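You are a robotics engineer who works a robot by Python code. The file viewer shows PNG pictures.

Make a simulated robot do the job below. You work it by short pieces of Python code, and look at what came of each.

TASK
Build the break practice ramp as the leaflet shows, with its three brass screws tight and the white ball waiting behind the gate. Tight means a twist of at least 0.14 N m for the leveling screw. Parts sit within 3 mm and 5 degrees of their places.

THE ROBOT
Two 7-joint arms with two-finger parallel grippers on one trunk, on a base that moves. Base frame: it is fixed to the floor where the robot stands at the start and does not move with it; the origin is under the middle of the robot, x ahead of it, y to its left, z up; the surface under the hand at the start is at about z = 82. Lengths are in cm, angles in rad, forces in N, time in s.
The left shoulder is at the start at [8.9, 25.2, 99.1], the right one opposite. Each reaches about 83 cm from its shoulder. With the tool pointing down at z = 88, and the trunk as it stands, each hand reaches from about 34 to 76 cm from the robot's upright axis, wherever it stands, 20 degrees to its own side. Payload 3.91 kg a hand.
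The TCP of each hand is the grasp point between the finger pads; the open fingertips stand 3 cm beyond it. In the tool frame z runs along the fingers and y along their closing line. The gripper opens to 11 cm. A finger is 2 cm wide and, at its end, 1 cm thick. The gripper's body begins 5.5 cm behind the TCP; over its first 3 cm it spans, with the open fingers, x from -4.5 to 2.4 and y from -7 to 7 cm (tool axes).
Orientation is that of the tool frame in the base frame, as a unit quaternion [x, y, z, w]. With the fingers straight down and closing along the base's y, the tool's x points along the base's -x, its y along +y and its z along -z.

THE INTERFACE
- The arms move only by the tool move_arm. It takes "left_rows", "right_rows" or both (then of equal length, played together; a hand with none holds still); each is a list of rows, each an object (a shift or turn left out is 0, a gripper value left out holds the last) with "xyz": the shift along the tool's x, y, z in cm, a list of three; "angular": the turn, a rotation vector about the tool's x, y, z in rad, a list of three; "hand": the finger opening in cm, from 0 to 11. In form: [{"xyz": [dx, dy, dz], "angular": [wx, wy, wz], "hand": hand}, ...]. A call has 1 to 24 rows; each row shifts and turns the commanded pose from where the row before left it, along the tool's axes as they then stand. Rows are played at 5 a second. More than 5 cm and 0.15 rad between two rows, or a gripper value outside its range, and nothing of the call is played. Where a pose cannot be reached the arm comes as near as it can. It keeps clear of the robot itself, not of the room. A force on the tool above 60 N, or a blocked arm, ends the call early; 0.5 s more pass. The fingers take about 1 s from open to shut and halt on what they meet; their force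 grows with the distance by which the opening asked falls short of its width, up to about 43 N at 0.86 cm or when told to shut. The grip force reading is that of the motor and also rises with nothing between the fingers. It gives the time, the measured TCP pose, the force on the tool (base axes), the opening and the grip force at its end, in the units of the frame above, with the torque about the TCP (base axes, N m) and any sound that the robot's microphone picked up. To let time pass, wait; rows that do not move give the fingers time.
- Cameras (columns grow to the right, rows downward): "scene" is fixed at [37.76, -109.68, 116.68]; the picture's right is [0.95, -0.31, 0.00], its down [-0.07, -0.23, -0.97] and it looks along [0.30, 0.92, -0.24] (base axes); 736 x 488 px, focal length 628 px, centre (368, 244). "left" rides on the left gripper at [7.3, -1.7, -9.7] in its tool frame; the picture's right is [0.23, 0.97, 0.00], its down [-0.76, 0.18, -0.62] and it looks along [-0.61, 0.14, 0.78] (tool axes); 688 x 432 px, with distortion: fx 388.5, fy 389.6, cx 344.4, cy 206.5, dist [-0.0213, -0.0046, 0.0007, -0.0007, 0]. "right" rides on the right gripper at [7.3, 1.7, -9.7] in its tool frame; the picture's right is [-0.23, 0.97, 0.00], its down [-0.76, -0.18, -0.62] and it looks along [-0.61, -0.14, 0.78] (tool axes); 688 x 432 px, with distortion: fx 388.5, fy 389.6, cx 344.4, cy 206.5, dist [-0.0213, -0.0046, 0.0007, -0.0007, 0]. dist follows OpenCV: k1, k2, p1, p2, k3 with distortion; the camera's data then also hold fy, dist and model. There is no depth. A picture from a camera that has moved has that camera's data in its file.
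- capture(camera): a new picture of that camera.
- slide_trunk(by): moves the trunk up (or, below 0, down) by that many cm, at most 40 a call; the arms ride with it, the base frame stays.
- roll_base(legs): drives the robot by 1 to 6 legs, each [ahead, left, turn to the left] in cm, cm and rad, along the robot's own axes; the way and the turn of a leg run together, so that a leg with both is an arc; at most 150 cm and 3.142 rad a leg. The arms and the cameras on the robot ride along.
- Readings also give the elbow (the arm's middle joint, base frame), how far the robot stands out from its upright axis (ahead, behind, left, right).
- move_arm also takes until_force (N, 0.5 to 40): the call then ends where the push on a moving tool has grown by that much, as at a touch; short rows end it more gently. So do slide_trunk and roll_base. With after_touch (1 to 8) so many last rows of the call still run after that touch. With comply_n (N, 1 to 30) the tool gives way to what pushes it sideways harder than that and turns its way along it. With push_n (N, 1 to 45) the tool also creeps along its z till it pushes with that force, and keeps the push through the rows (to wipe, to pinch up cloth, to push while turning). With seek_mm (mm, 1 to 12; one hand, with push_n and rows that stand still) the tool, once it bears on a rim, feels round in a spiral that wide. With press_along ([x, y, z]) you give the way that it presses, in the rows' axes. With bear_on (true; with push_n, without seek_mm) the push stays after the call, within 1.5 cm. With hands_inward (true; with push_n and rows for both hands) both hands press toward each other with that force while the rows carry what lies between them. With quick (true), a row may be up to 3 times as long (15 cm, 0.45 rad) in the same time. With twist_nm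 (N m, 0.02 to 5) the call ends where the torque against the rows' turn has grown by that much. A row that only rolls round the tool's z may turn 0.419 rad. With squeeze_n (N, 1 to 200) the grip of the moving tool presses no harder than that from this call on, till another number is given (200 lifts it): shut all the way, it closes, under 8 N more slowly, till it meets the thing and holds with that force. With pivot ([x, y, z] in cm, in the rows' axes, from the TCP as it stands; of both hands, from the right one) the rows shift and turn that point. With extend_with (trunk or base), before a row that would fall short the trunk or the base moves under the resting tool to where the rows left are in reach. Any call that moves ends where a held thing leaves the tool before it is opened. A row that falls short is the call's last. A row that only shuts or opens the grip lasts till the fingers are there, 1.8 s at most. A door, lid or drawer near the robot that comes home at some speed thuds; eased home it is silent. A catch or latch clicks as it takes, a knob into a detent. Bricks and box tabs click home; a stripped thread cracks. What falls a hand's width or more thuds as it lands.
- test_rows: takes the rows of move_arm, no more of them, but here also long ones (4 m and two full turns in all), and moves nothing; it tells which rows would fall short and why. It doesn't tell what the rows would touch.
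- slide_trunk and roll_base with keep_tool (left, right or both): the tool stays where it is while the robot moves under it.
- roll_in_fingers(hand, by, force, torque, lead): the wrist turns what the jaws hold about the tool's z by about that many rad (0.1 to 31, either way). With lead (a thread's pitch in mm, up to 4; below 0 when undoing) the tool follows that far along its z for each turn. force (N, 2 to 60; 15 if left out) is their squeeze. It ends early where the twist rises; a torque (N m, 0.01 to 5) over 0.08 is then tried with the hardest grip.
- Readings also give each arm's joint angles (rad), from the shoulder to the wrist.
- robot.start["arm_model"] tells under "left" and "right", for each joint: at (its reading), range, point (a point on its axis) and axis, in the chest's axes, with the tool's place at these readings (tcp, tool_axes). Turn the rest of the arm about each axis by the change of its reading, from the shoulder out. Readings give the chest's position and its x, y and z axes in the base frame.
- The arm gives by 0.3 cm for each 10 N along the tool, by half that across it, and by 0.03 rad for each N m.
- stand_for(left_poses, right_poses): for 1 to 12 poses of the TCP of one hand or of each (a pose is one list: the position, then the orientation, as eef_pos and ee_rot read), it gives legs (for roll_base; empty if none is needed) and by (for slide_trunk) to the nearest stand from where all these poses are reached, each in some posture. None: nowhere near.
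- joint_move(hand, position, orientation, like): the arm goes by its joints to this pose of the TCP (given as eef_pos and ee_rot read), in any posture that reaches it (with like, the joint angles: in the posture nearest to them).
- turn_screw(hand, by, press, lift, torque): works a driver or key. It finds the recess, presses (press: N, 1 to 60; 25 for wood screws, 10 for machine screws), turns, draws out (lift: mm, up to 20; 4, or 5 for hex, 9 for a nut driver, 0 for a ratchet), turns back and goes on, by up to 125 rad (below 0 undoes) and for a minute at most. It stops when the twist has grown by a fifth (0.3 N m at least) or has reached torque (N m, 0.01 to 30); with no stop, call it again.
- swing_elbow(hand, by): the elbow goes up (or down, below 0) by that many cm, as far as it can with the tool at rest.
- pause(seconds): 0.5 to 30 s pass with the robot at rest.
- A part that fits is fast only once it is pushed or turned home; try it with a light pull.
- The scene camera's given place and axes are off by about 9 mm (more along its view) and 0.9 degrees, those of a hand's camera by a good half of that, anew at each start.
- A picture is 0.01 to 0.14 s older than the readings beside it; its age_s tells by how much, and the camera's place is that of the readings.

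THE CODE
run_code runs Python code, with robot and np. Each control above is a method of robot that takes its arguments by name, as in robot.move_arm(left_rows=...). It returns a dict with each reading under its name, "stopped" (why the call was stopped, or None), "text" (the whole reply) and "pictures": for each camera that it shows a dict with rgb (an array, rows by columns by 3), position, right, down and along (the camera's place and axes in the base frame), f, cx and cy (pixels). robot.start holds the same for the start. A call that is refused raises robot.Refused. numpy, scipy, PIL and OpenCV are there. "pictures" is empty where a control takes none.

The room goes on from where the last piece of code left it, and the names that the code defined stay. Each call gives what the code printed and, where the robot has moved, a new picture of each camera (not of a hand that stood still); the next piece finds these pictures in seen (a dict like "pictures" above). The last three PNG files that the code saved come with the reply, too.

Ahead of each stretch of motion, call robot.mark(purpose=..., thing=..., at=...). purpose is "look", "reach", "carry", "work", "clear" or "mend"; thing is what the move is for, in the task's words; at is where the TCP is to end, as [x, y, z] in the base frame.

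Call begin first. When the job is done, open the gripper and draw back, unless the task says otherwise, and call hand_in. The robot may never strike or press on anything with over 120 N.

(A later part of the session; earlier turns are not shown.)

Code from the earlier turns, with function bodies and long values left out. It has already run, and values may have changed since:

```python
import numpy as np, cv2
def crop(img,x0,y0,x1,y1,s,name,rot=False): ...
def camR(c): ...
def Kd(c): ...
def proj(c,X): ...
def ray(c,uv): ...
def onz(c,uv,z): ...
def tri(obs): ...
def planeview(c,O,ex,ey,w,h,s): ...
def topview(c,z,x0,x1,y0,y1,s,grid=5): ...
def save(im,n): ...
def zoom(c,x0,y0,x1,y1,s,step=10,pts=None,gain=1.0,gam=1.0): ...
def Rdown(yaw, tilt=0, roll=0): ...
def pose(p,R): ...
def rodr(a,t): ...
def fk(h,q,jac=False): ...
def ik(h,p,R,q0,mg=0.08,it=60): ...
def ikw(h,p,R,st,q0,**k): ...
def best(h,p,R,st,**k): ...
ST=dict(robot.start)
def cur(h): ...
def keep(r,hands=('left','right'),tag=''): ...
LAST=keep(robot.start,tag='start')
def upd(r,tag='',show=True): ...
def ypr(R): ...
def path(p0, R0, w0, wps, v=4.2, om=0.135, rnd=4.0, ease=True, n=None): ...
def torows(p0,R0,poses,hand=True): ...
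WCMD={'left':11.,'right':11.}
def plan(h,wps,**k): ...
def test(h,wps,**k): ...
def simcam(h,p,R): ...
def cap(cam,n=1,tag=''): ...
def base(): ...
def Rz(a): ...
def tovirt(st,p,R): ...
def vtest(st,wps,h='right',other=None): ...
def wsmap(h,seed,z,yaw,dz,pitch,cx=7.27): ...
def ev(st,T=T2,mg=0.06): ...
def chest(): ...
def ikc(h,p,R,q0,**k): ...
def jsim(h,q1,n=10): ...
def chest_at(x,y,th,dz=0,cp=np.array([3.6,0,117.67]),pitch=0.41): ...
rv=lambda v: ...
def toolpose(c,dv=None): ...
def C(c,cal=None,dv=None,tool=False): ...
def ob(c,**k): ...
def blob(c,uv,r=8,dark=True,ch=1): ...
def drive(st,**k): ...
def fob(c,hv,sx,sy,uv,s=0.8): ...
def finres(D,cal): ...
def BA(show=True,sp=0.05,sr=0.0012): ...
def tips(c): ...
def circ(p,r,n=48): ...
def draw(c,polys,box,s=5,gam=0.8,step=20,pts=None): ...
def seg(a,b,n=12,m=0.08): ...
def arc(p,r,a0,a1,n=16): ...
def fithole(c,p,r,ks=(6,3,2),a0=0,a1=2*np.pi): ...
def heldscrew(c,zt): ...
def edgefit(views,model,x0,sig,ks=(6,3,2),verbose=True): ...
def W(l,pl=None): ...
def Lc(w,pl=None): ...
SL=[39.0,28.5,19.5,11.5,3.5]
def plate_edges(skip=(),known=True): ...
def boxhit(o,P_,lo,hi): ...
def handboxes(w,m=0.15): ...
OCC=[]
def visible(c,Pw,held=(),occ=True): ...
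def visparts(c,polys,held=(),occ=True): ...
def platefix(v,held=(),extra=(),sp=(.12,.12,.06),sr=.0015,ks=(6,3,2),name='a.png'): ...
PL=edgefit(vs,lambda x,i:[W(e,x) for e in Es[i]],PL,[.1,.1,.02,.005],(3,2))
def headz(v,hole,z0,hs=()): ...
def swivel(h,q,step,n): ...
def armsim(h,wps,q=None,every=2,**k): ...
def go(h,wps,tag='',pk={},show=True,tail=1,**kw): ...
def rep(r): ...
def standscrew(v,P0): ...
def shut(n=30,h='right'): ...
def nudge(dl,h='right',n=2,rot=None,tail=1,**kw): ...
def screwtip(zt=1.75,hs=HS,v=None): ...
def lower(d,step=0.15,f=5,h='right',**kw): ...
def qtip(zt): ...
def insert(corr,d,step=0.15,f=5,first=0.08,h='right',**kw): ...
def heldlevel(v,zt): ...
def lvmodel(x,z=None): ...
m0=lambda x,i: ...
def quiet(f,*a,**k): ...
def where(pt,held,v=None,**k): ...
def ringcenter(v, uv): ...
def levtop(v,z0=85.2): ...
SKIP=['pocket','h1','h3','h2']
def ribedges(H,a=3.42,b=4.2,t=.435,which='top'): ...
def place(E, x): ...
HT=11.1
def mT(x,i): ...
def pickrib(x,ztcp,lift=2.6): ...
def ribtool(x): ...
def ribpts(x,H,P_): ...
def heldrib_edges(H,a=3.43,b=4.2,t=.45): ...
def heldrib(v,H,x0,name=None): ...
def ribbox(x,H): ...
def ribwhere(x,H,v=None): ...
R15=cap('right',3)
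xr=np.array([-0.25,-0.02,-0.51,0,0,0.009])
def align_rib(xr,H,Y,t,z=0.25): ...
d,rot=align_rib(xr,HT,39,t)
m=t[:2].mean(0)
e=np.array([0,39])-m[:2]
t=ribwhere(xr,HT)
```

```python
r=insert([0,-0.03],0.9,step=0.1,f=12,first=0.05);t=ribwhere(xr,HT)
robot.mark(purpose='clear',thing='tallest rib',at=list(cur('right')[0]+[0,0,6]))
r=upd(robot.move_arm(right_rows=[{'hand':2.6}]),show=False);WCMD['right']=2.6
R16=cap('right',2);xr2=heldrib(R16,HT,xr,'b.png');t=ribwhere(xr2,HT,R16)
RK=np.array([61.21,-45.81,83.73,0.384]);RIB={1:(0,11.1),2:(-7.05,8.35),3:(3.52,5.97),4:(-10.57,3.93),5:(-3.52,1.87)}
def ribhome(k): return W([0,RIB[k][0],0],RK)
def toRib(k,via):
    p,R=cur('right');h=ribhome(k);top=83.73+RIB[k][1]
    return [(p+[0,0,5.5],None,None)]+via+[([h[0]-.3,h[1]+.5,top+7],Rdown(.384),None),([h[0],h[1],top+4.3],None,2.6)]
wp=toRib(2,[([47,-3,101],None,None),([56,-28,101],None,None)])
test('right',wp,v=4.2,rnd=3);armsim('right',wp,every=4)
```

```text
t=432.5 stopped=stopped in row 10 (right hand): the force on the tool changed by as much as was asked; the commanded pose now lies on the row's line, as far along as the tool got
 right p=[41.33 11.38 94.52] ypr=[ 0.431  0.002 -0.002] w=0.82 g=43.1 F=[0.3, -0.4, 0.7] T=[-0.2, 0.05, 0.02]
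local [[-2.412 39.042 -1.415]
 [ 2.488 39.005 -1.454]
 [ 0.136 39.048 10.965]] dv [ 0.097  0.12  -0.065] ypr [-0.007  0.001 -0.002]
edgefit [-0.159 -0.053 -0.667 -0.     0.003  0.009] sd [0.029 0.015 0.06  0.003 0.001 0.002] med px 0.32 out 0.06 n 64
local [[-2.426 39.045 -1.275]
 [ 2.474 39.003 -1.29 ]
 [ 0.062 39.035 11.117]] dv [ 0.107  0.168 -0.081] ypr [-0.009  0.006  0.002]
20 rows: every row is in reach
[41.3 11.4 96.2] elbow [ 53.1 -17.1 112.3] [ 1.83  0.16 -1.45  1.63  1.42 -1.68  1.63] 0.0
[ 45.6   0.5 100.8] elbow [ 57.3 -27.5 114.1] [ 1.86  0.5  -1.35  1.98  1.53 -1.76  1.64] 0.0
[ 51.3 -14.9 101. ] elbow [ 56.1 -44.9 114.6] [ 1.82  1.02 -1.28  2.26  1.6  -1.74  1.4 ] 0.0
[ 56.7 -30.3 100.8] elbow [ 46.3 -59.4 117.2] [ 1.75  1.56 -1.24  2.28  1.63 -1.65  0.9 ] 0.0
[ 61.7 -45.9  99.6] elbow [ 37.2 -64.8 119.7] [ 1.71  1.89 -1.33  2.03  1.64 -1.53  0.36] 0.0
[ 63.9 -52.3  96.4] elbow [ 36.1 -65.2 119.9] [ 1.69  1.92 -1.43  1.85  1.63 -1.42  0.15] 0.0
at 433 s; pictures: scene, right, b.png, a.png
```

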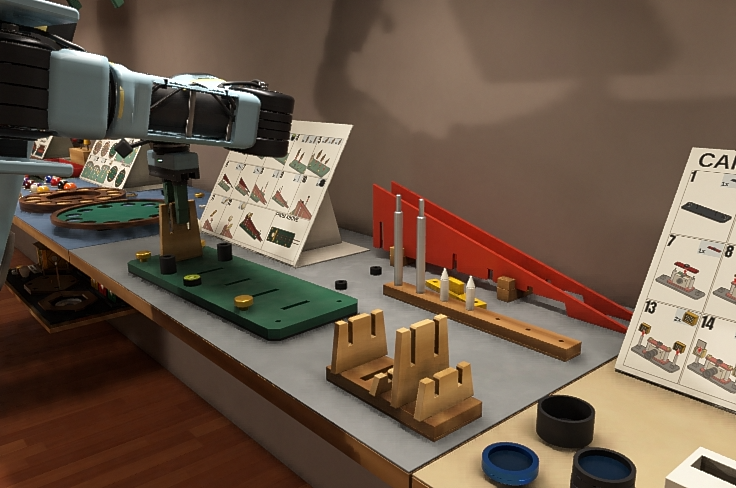

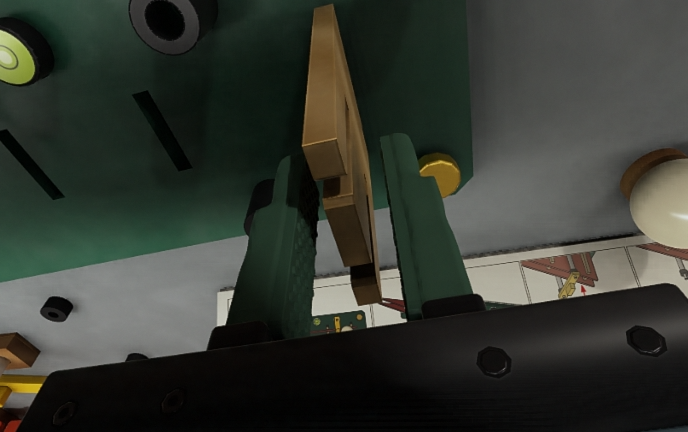

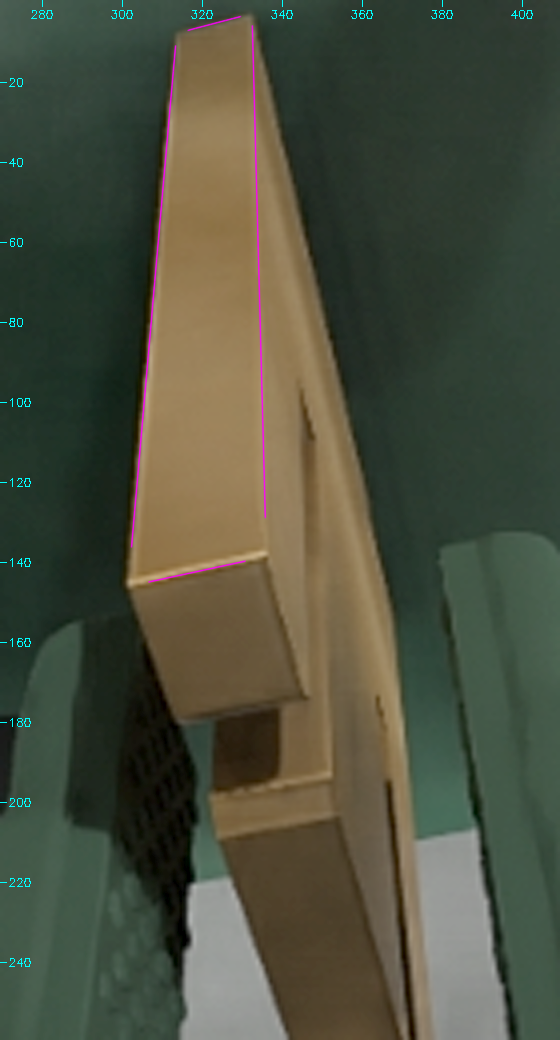

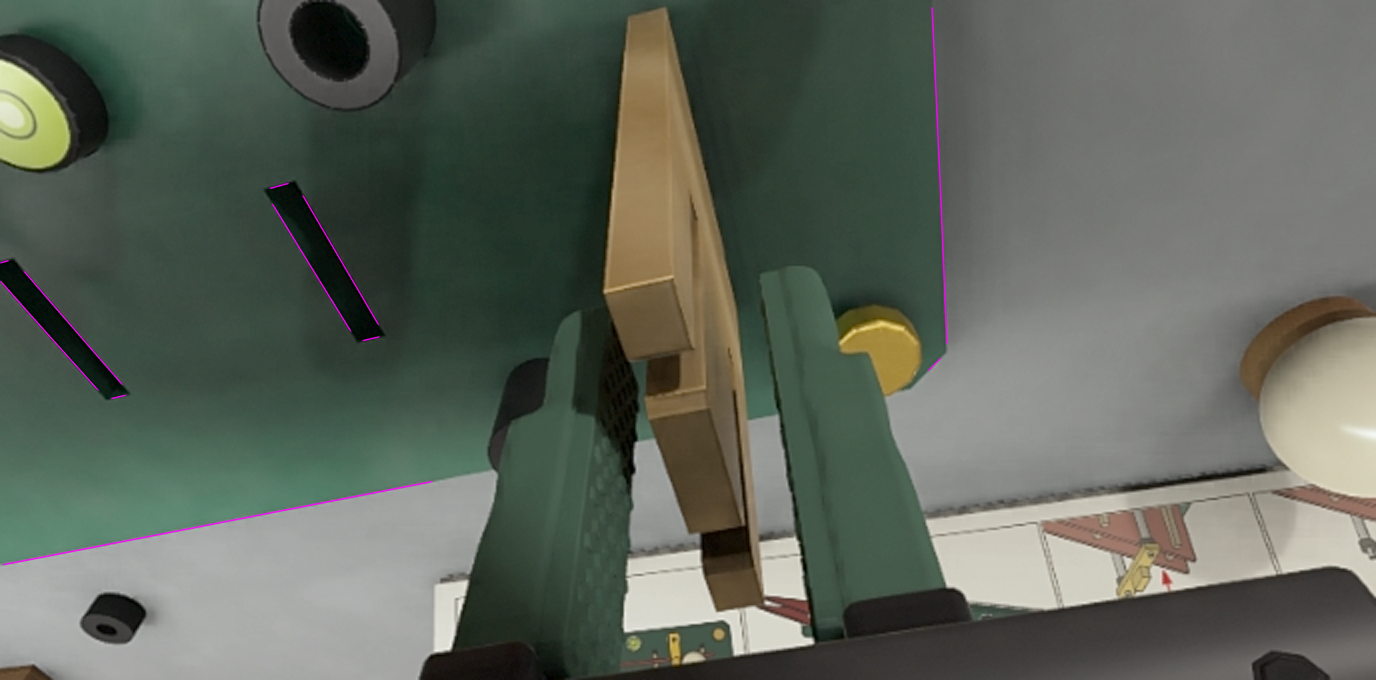

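```python
OCC.append(([-4.25,38.5,0],[4.25,39.5,11.15]));SKIP+=['s1']
def rackrib(k,v=None):
    v=v or cap('right',2);c=C(v);H=RIB[k][1];h=ribhome(k)
    E=ribedges(H,3.43,4.2,.45);E=[E[i] for i in(0,1,2,3,4,5,6,7,8,9)]
    x0=np.array([h[0],h[1],83.73,.384]);Ew=visparts(c,place(E,x0),occ=False);El=[(e-x0[:3])@Rz(.384) for e in Ew]
    x=edgefit([c],lambda x,i:place(El,x),x0,[.2,.2,.03,.008],(6,3,1.5))
    save(draw(c,place(El,x),(250,0,450,260),4),'a.png');print('rib-hand',x[:2]-v['tp'][:2],'vs home',x[:2]-h[:2]);return x
h=ribhome(2);robot.mark(purpose='reach',thing='second rib',at=[h[0],h[1],92])
r=go('right',wp,pk=dict(v=4.2,rnd=3),tail=2);x2=rackrib(2)
```

```text
t=437.5 stopped=None
 right p=[ 64.18 -52.16  96.2 ] ypr=[ 0.39  -0.009  0.004] w=2.58 g=0.0 F=[1.3, 0.3, 0.5] T=[-0.03, -0.01, -0.02]
  > right_mean force: [0.41, 0.13, -0.17]
  q [1.681, 1.908, -1.422, 1.834, 1.635, -1.424, 0.141] elbow [36.56, -64.91, 119.74]
edgefit [ 63.849 -52.394  83.727   0.385] sd [0.013 0.005 0.023 0.002] med px 0.17 out 0.01 n 77
rib-hand [-0.331 -0.234] vs home [-0.002 -0.047]
at 438 s; pictures: scene, right, a.png
```

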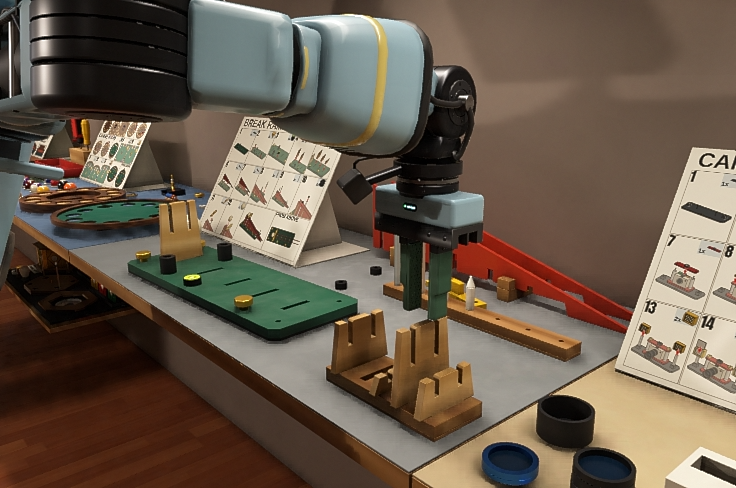

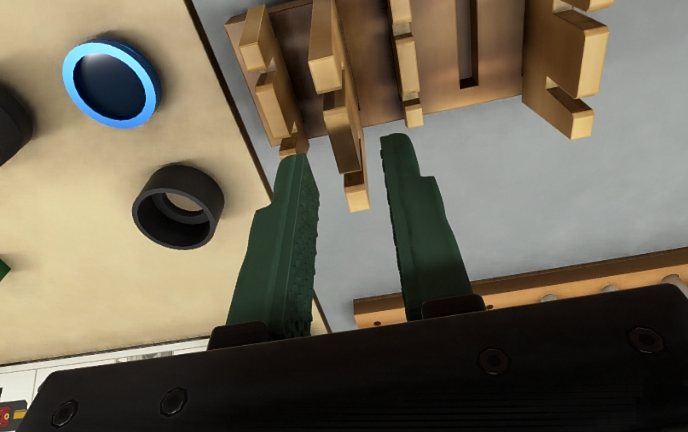

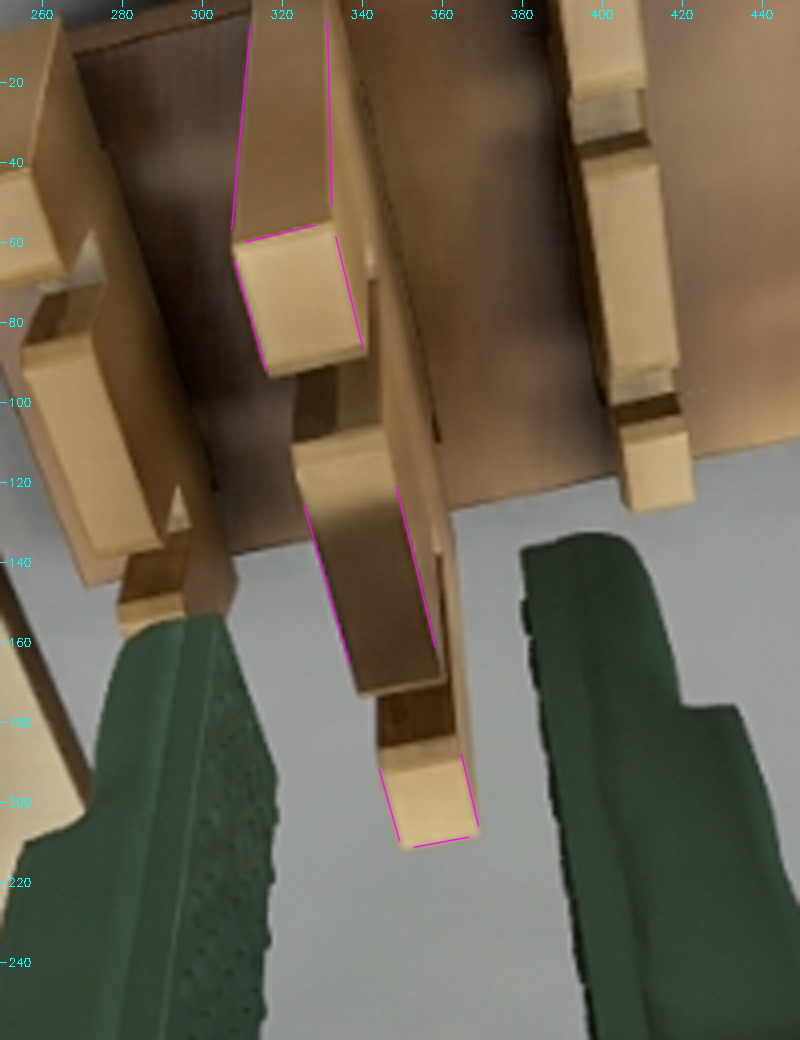

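```python
def pickrib(x,ztcp):
    p,R=cur('right')
    r=go('right',[([x[0],x[1],p[2]-0.8],Rdown(x[3]),2.6),([x[0],x[1],ztcp],None,2.2)],pk=dict(v=1.2,rnd=.6),show=False)
    print('offset at grip',(np.array(x[:2])-cur('right')[0][:2]))
    g=cur('right')[0].copy();shut(40); g=(g+cur('right')[0])/2
    assert 0.6<ST['right_gripper_width']<1.0
    return g
def carryrib(k,x,g,via,zclear):
    H=RIB[k][1];p,R=cur('right');d=R.T@(np.array([x[0],x[1],83.73+H])-g);xr=np.array([d[0],0,d[2],0,0,0])
    RS=Rdown(PL[3]);tb=ribpts(xr,H,[0,0,-1.3]);tgt=W([0,SL[k-1],1.3])-RS@tb;z=zclear+tb[2]
    wp=[(p+[0,0,1.6],None,None),(p*[1,1,0]+[0,0,z],None,None)]+[([a,b,z],None,None) for a,b in via]+[(tgt+[0.3,-.6,2.5],RS,None),(tgt,RS,None)]
    test('right',wp,v=3.8,rnd=2.5)
    robot.mark(purpose='carry',thing='rib %d'%k,at=list(tgt-[0,0,2.6]))
    r=go('right',wp,pk=dict(v=3.8,rnd=2.5),tail=2)
    v=cap('right',3);xr=heldrib(v,H,xr,'b.png');t=ribwhere(xr,H,v);return xr,t
g=pickrib(x2,92.0)
xr,t=carryrib(2,x2,g,[(55,-25)],91.5)
```

```text
offset at grip [-0.011 -0.074]
t=439.6 stopped=None
 right p=[ 63.86 -52.32  91.86] ypr=[ 0.384  0.004 -0.001] w=0.80 g=42.8 F=[-0.6, 0.8, -0.7] T=[0.0, 0.0, -0.01]
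  > right_mean force: [0.35, -0.21, 0.36]
20 rows: every row is in reach
t=444.2 stopped=None
 right p=[46.13  1.89 94.85] ypr=[0.431 0.002 0.002] w=0.79 g=42.4 F=[0.0, 0.3, -1.0] T=[-0.01, -0.05, 0.01]
  > right_mean force: [0.14, -0.14, -0.41]
  q [1.742, 0.466, -1.393, 1.909, 1.391, -1.703, 1.585] elbow [56.24, -26.82, 110.39]
edgefit [ 0.1    0.005 -0.276  0.001 -0.002  0.006] sd [0.026 0.014 0.058 0.003 0.002 0.002] med px 0.16 out 0.03 n 63
local [[-2.445 28.615  1.448]
 [ 2.455 28.576  1.428]
 [ 0.044 28.56  11.088]] dv [ 0.     0.202 -0.037] ypr [-0.007  0.002  0.002]
at 444 s; pictures: scene, right, b.png, a.png
```

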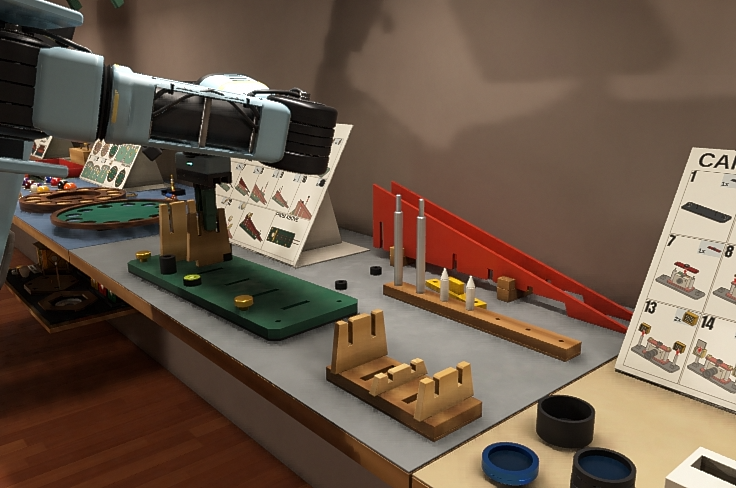

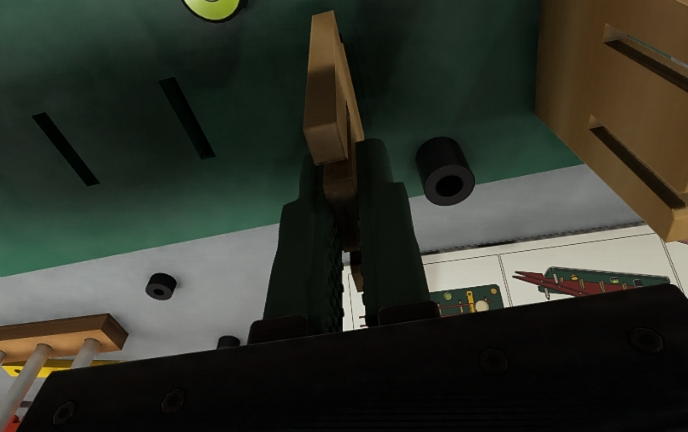

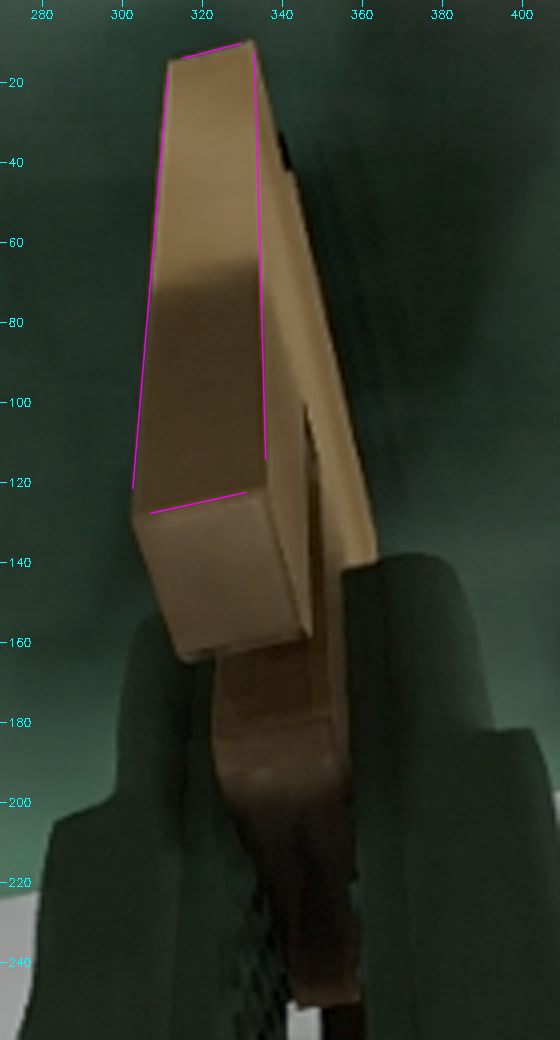

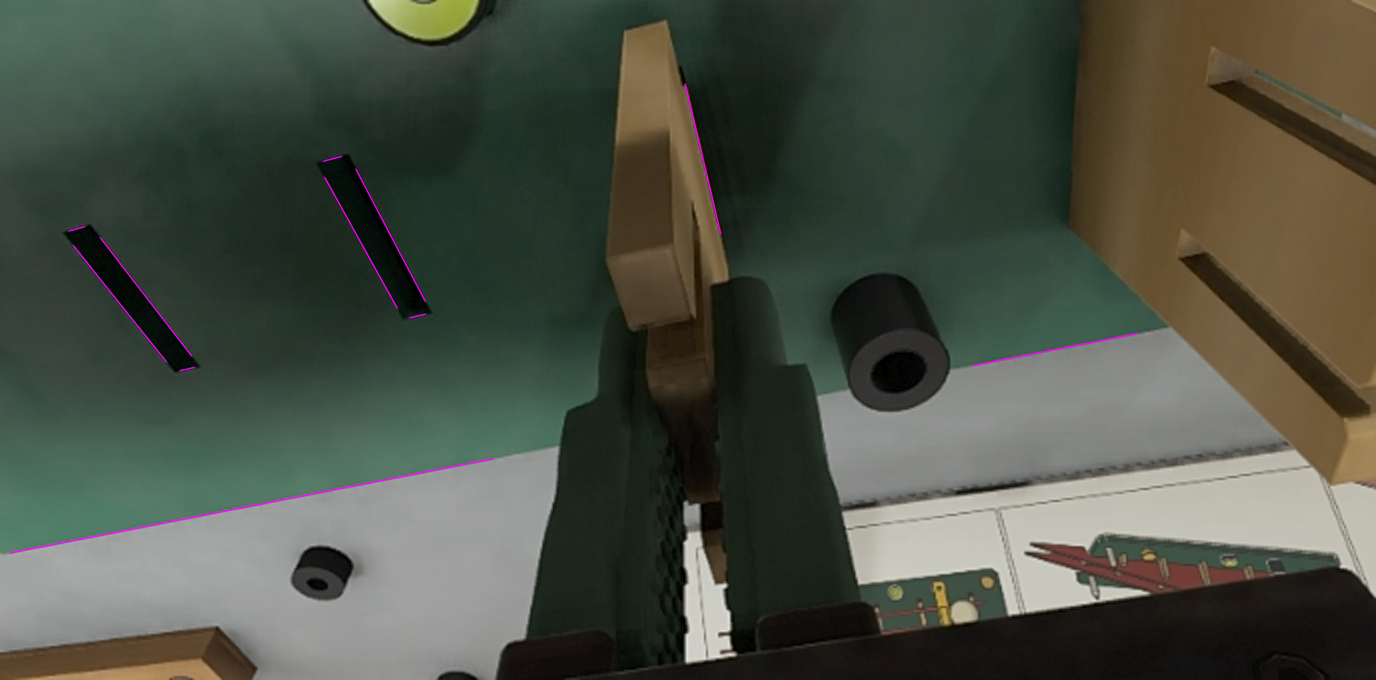

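```python
def soft(e): 
    n=np.linalg.norm(e); return e*max(0.5,(n-0.05)/n) if n>0.02 else e*0
def seatrib(k,xr,t,bias=(0.02,0.02)):
    H=RIB[k][1];Y=SL[k-1];T_=np.array([bias[0],Y+bias[1]])
    d,rot=align_rib(xr,H,Y,t,0.3);d[:2]=soft(d[:2]+bias);rot=rot*0.6
    nudge(d,n=3,rot=rot,tail=1);t=ribwhere(xr,H)
    e=T_-t[:2].mean(0)[:2]
    if np.linalg.norm(e)>0.3: return False
    insert(soft(e),2.3,first=0.02,f=12);t=ribwhere(xr,H)
    return t[:2,2].mean()<-1.1
ok=seatrib(2,xr,t);print(ok)
```

```text
d [-0.005 -0.094 -1.138] rot [0.    0.    0.008]
t=445.2 stopped=None
 right p=[46.17  1.96 93.71] ypr=[0.441 0.    0.002] w=0.79 g=42.8 F=[-0.4, -0.8, -0.7] T=[-0.02, 0.0, 0.0]
local [[-2.516 28.556  0.246]
 [ 2.384 28.562  0.216]
 [-0.008 28.513  9.881]] dv [-0.068  0.068 -0.105] ypr [0.002 0.    0.003]
t=448.9 stopped=stopped in row 16 (right hand): the force on the tool changed by as much as was asked; the commanded pose now lies on the row's line, as far along as the tool got
 right p=[46.11  1.94 92.33] ypr=[0.441 0.002 0.002] w=0.79 g=42.9 F=[0.8, 0.6, -0.3] T=[0.02, -0.04, 0.0]
local [[-2.465 28.511 -1.168]
 [ 2.435 28.517 -1.189]
 [ 0.026 28.466  8.472]] dv [ 0.043  0.06  -0.134] ypr [0.002 0.002 0.003]
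True
at 449 s; pictures: scene, right, a.png
```

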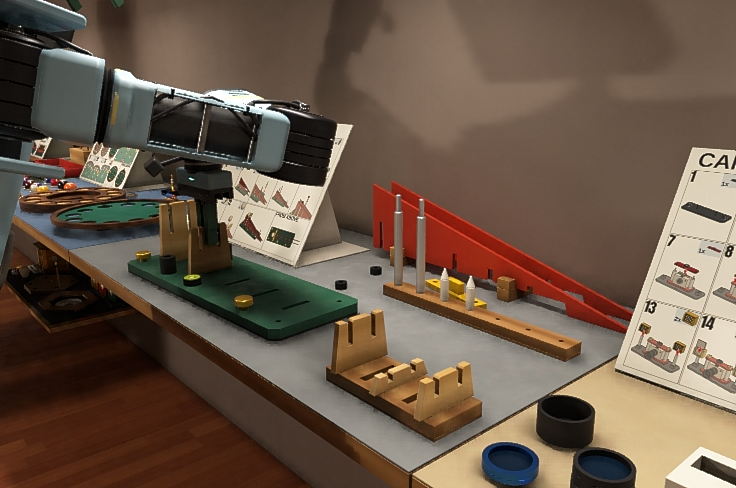

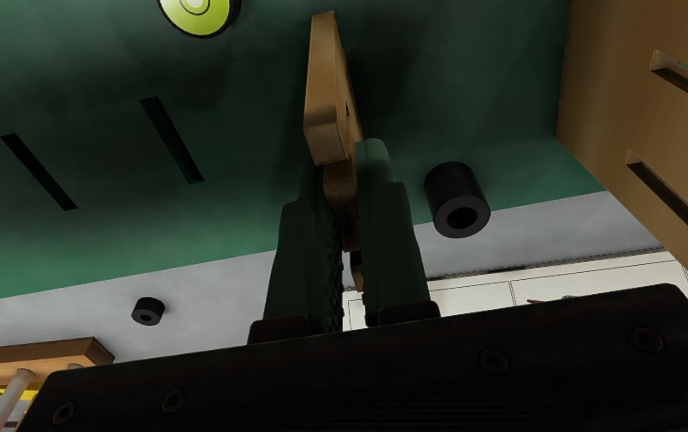

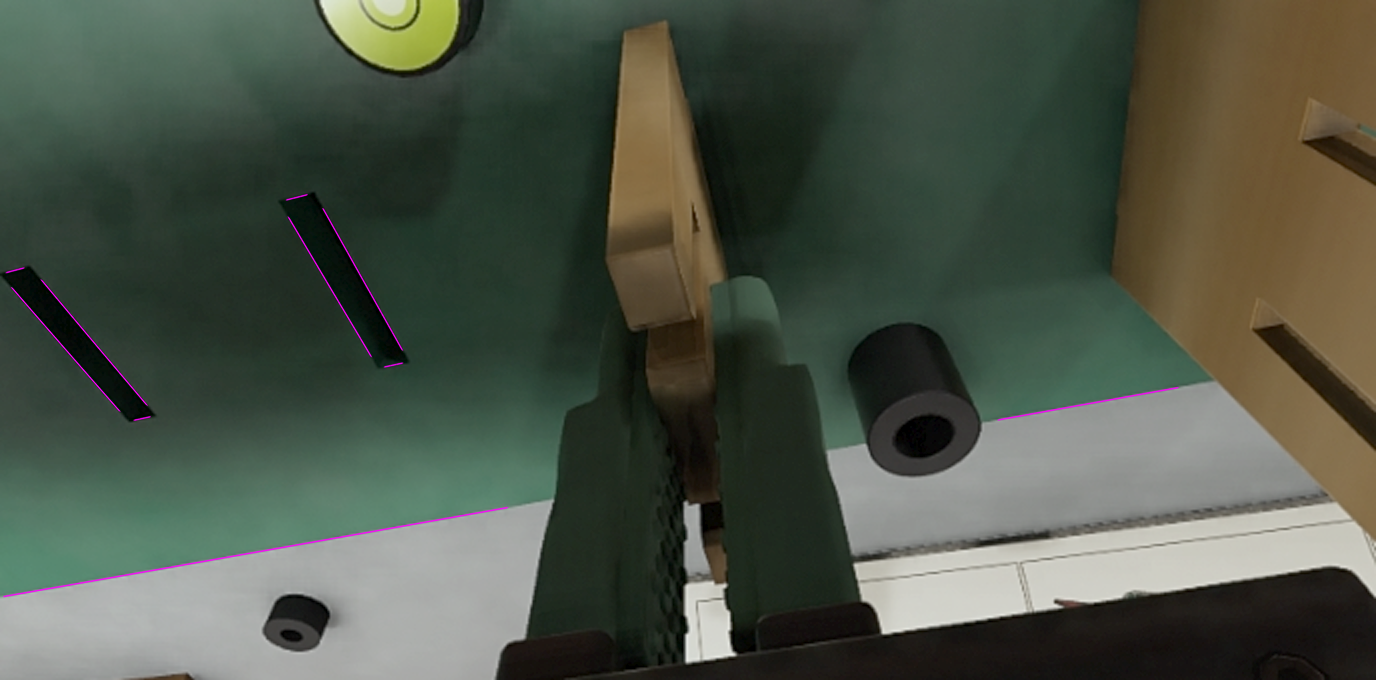

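```python
def releaserib(k,xr):
    H=RIB[k][1]
    robot.mark(purpose='clear',thing='rib %d'%k,at=list(cur('right')[0]+[0,0,5]))
    upd(robot.move_arm(right_rows=[{'hand':2.6}]),show=False);WCMD['right']=2.6
    v=cap('right',2);quiet(platefix,v,ribbox(xr,H));c=C(v)
    E=ribedges(H,3.43,4.2,.45)+[seg([-4.2,-.45,0],[-4.2,.45,0],6,.15)];E=[E[i] for i in(0,1,2,3,4,5,6,7,8,9,10)]
    x0=np.r_[W([0,SL[k-1],0]),PL[3]];El=[(e-x0[:3])@Rz(PL[3]) for e in visparts(c,place(E,x0),occ=False)]
    x=edgefit([c],lambda x,i:place(El,x),x0,[.03,.03,.3,.005],(5,3,1.5),verbose=False);print('seated rib at',Lc(x[:3]))
    OCC.append(([-4.25,SL[k-1]-.5,0],[4.25,SL[k-1]+.5,H+.05]));SKIP.append('s%d'%k)
    save(draw(c,place(El,x),(250,0,450,330),3),'c.png')
releaserib(2,xr)
h=ribhome(3);robot.mark(purpose='reach',thing='third rib',at=[h[0],h[1],89.7])
wp=toRib(3,[([50,-10,98],None,None),([56,-28,98],None,None)])
test('right',wp,v=4,rnd=3)
r=go('right',wp,pk=dict(v=4,rnd=3),tail=2);x3=rackrib(3)
```

```text
seated rib at [ 0.026 28.488  0.066]
16 rows: every row is in reach
t=453.2 stopped=None
 right p=[ 59.91 -42.32  93.99] ypr=[ 0.389 -0.005  0.005] w=2.60 g=0.1 F=[0.0, 0.0, -0.3] T=[0.01, -0.04, -0.03]
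  > right_mean force: [0.24, -0.11, -0.39]
  q [1.567, 1.836, -1.377, 2.119, 1.56, -1.344, 0.508] elbow [39.16, -63.89, 119.9]
edgefit [ 59.955 -42.54   83.731   0.383] sd [0.013 0.005 0.023 0.001] med px 0.15 out 0.01 n 86
rib-hand [ 0.045 -0.22 ] vs home [0.064 0.006]
at 453 s; pictures: scene, right, c.png, a.png
```

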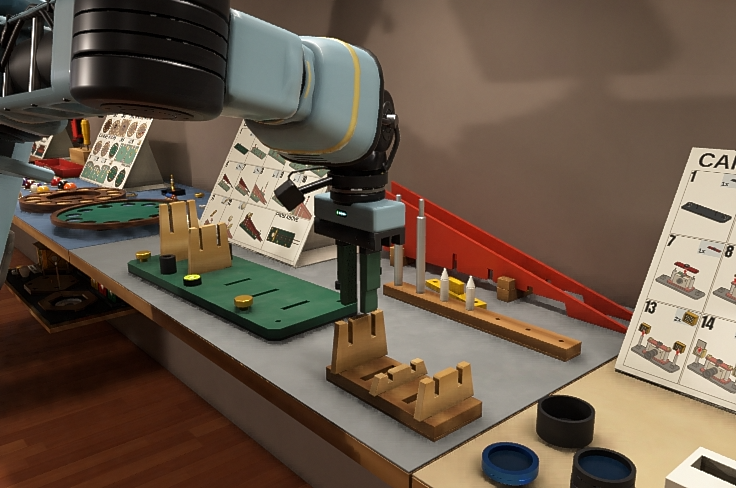

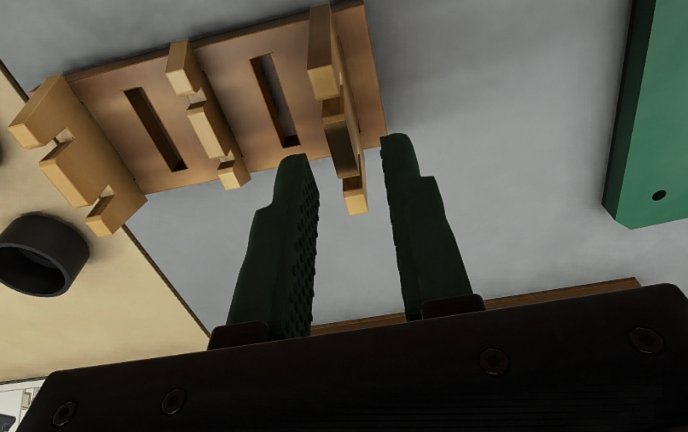

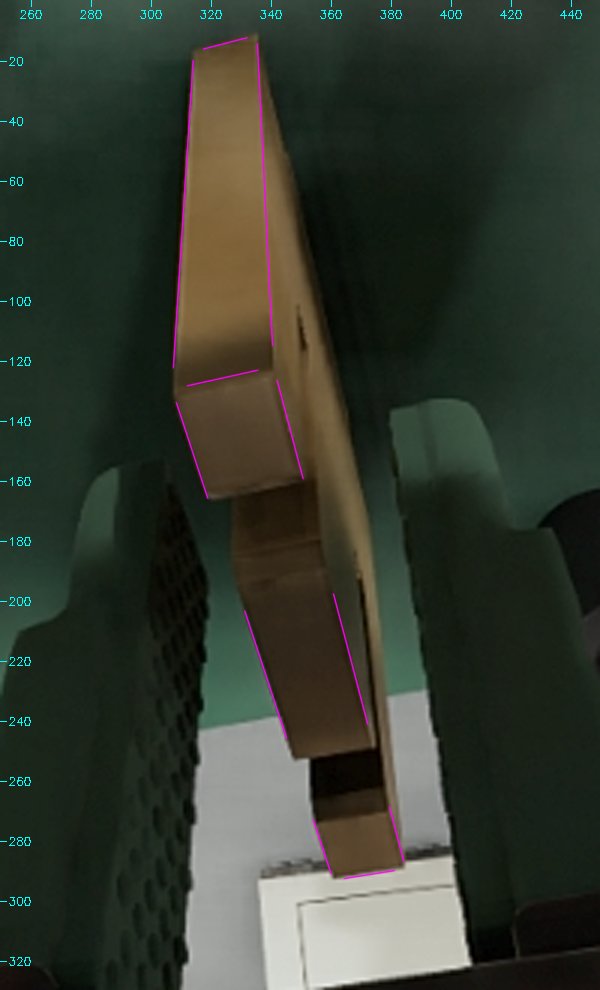

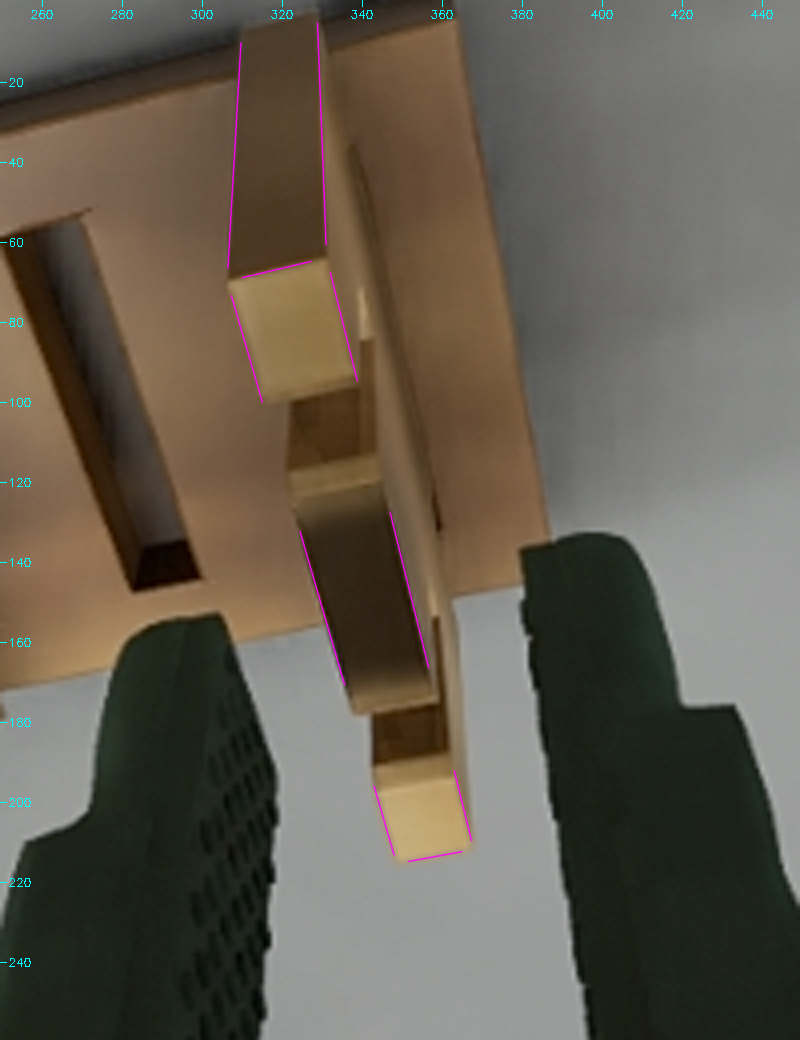

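```python
g=pickrib(x3,89.7)
xr,t=carryrib(3,x3,g,[(56.5,-24)],87.5)
```

```text
offset at grip [0.025 0.05 ]
t=455.6 stopped=None
 right p=[ 59.91 -42.56  89.9 ] ypr=[ 0.382 -0.001 -0.006] w=0.81 g=42.9 F=[-0.4, 0.5, 0.8] T=[0.08, 0.02, 0.03]
  > right_mean force: [-0.17, 0.81, 0.11]
14 rows: every row is in reach
t=458.9 stopped=None
 right p=[50.14 -6.35 92.76] ypr=[0.436 0.    0.002] w=0.81 g=42.6 F=[-0.3, 0.5, 0.0] T=[-0.04, -0.03, 0.02]
  > right_mean force: [-0.44, 0.08, -0.77]
  q [1.663, 0.745, -1.368, 2.07, 1.361, -1.665, 1.459] elbow [57.13, -36.4, 109.4]
edgefit [ 0.154 -0.014  0.132  0.    -0.001  0.009] sd [0.023 0.014 0.057 0.003 0.002 0.003] med px 0.14 out 0.00 n 64
local [[-2.427 19.327  1.313]
 [ 2.473 19.307  1.272]
 [ 0.083 19.284  8.562]] dv [ 0.009  0.102 -0.066] ypr [-0.004  0.     0.003]
at 459 s; pictures: scene, right, b.png, a.png
```

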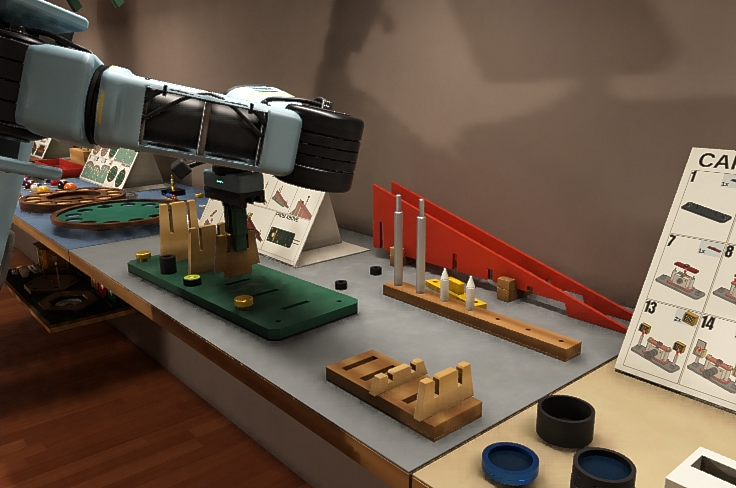

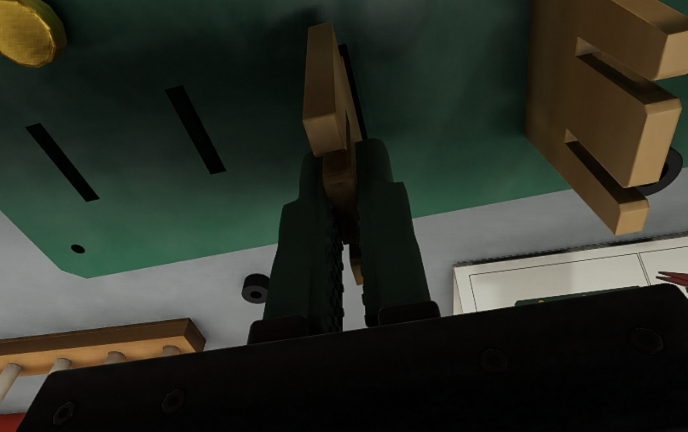

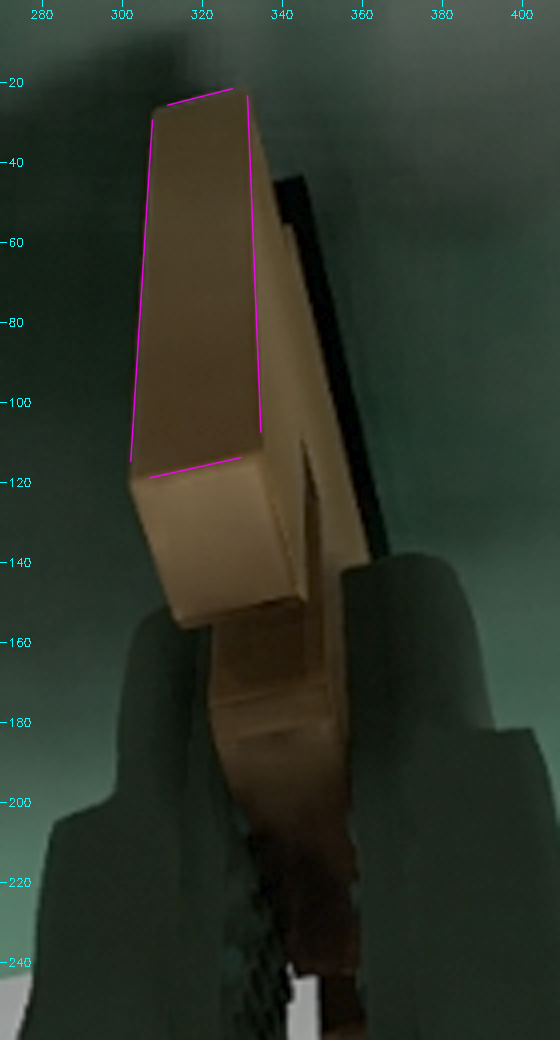

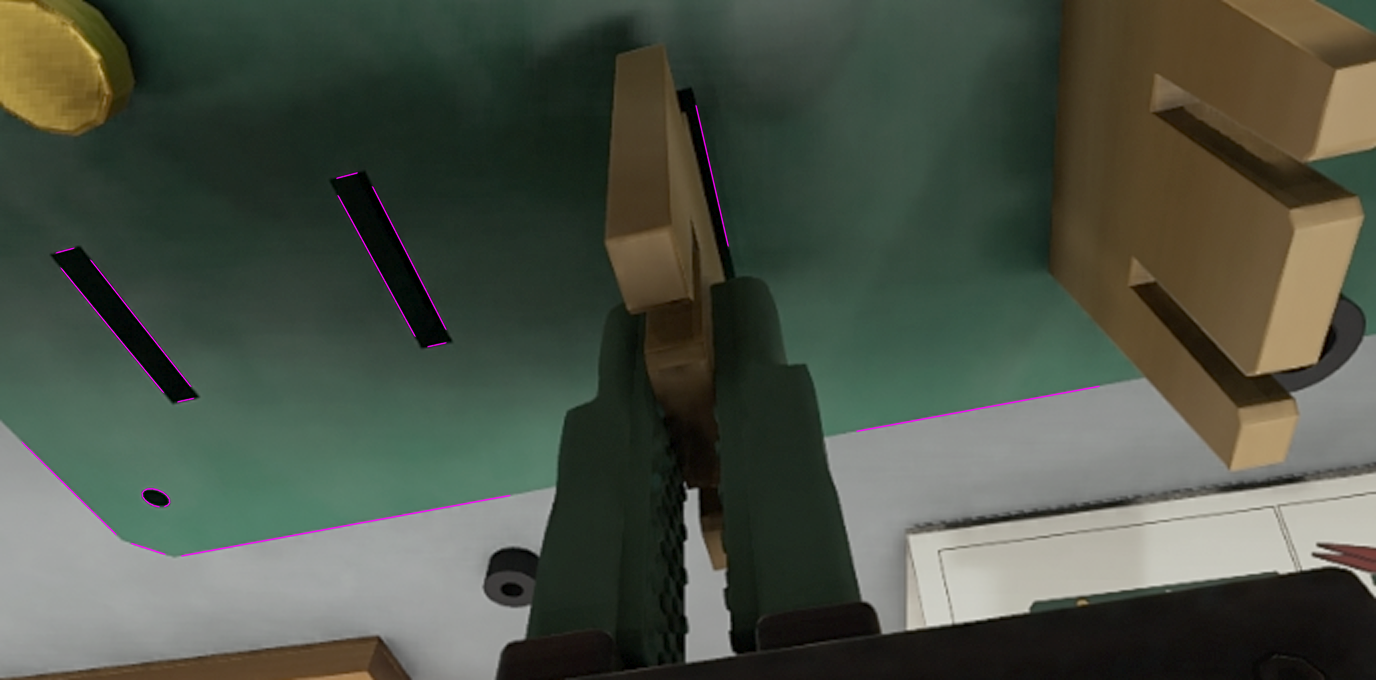

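```python
ok=seatrib(3,xr,t,bias=(0,0.01));print(ok)
if ok:
    releaserib(3,xr)
    h=ribhome(4);robot.mark(purpose='reach',thing='fourth rib',at=[h[0],h[1],88.2])
    wp=toRib(4,[([57,-25,95.5],None,None)])
    test('right',wp,v=4,rnd=3)
    r=go('right',wp,pk=dict(v=4,rnd=3),tail=2);x4=rackrib(4)
```

```text
d [-0.084  0.184 -0.991] rot [ 0.    -0.008  0.004]
t=459.9 stopped=None
 right p=[49.95 -6.22 91.71] ypr=[ 0.436  0.007 -0.004] w=0.81 g=43.0 F=[0.4, 0.2, 0.1] T=[0.03, -0.02, -0.01]
local [[-2.469 19.49   0.268]
 [ 2.431 19.472  0.256]
 [-0.001 19.485  7.532]] dv [ 0.037  0.118 -0.045] ypr [-0.004  0.006 -0.002]
t=463.7 stopped=stopped in row 16 (right hand): the force on the tool changed by as much as was asked; the commanded pose now lies on the row's line, as far along as the tool got
 right p=[50.07 -6.1  90.17] ypr=[ 0.436 -0.002 -0.002] w=0.81 g=42.8 F=[0.7, 0.3, -0.5] T=[0.02, -0.02, -0.03]
local [[-2.447 19.504 -1.275]
 [ 2.453 19.483 -1.328]
 [ 0.082 19.486  5.968]] dv [-0.008  0.034 -0.071] ypr [-0.004 -0.002 -0.   ]
True
seated rib at [-0.001 19.49   0.115]
17 rows: every row is in reach
t=468.1 stopped=None
 right p=[ 65.19 -55.95  92.05] ypr=[ 0.389 -0.005 -0.005] w=2.58 g=0.1 F=[0.4, 0.8, 0.9] T=[0.01, 0.04, -0.03]
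  > right_mean force: [0.17, -0.14, -0.4]
  q [1.534, 1.894, -1.468, 1.709, 1.662, -1.244, 0.023] elbow [37.42, -64.66, 120.52]
edgefit [ 65.095 -55.708  83.744   0.383] sd [0.013 0.005 0.023 0.002] med px 0.22 out 0.05 n 86
rib-hand [-0.095  0.242] vs home [-0.075 -0.098]
at 468 s; pictures: scene, right, c.png, a.png
```

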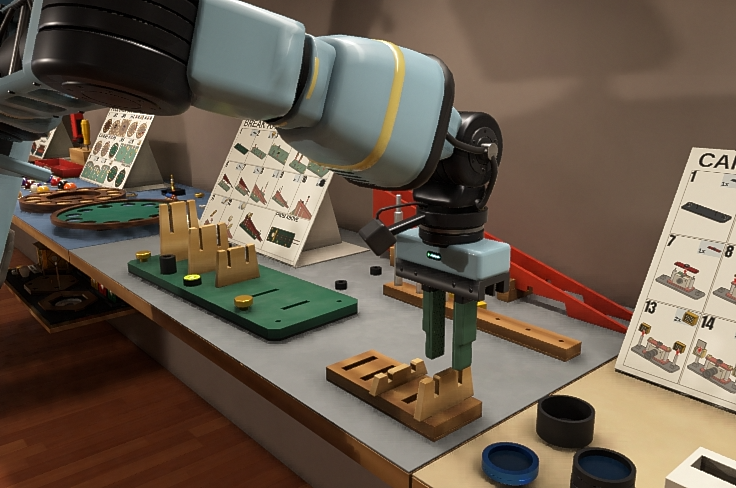

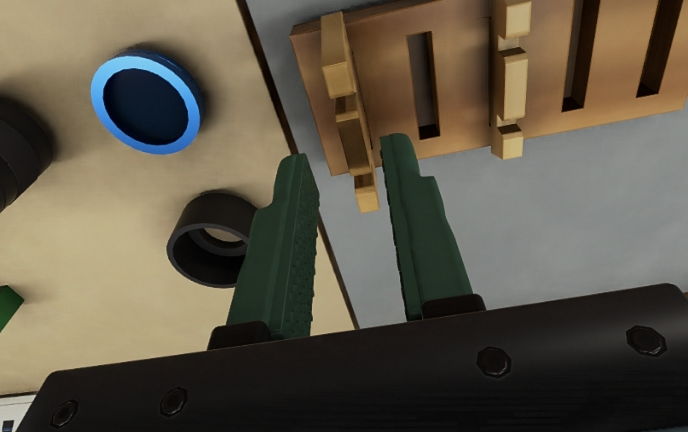

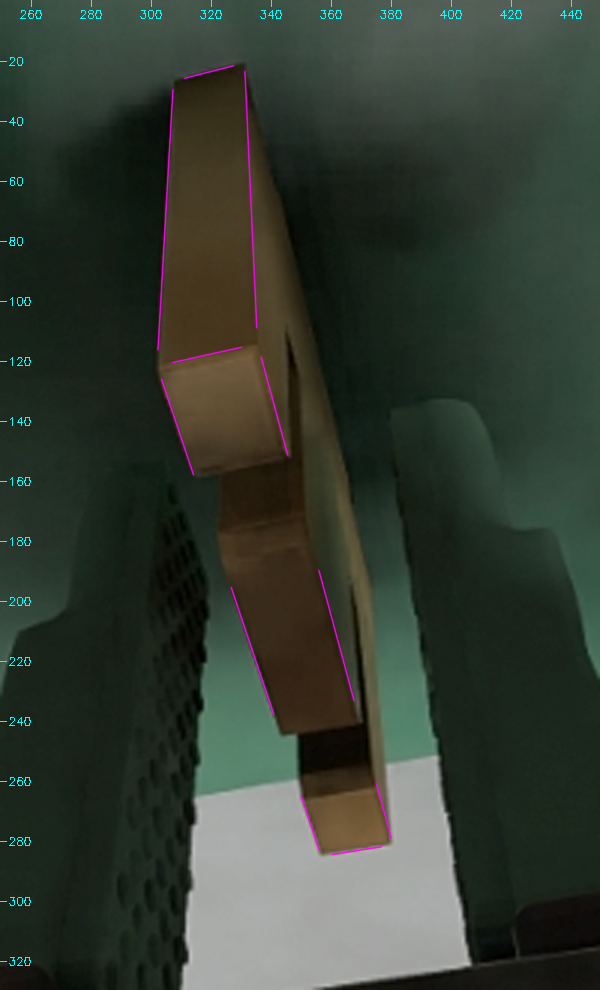

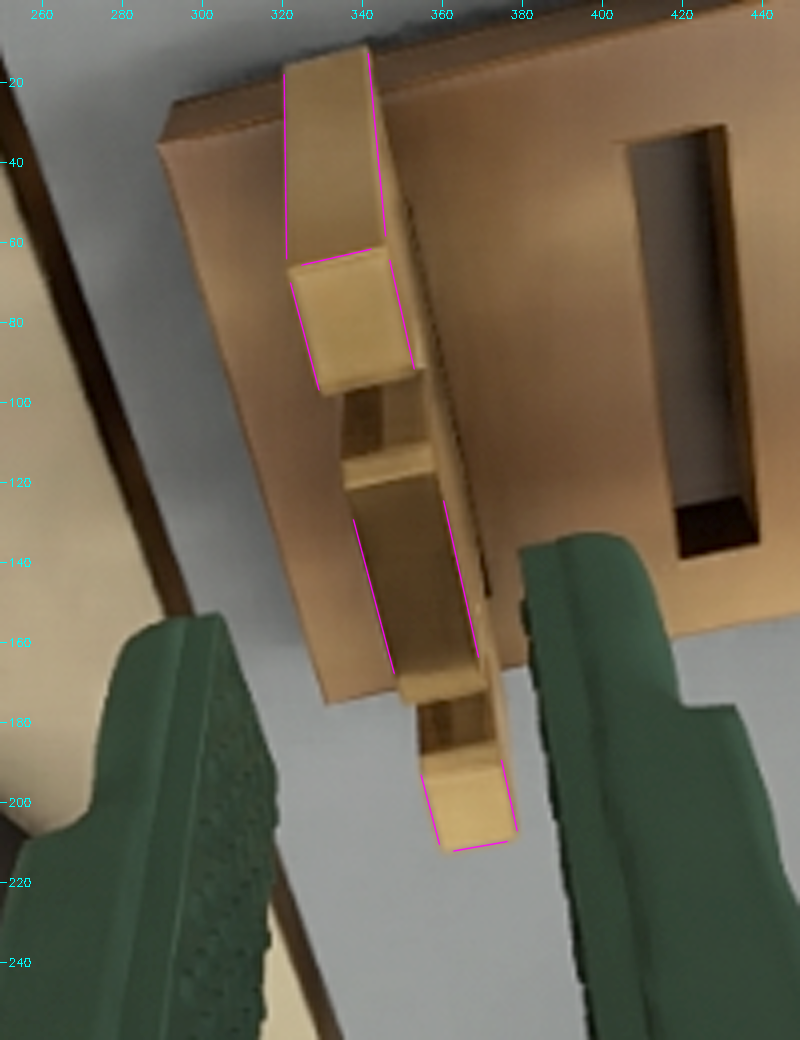

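```python
g=pickrib(x4,87.9)
xr,t=carryrib(4,x4,g,[(58,-30)],87.5)
```

```text
offset at grip [-0.035 -0.428]
t=470.2 stopped=None
 right p=[ 65.18 -55.49  87.83] ypr=[ 0.382 -0.     0.   ] w=0.81 g=43.0 F=[0.7, -3.3, -0.1] T=[-0.08, -0.07, 0.03]
  > right_mean force: [0.71, -1.01, 0.03]
15 rows: every row is in reach
t=473.9 stopped=None
 right p=[ 53.34 -13.15  91.28] ypr=[0.431 0.001 0.004] w=0.82 g=42.9 F=[0.9, -1.3, -0.4] T=[0.02, 0.0, 0.02]
  > right_mean force: [-0.4, 0.27, -0.4]
  q [1.625, 0.974, -1.361, 2.142, 1.356, -1.6, 1.312] elbow [55.82, -43.93, 110.33]
edgefit [ 0.205  0.008  0.131  0.001 -0.001  0.009] sd [0.023 0.013 0.058 0.003 0.003 0.003] med px 0.16 out 0.07 n 59
local [[-2.41  11.919  1.92 ]
 [ 2.49  11.886  1.875]
 [ 0.088 11.878  7.127]] dv [ 0.018  0.201 -0.022] ypr [-0.006 -0.     0.004]
at 474 s; pictures: scene, right, b.png, a.png
```

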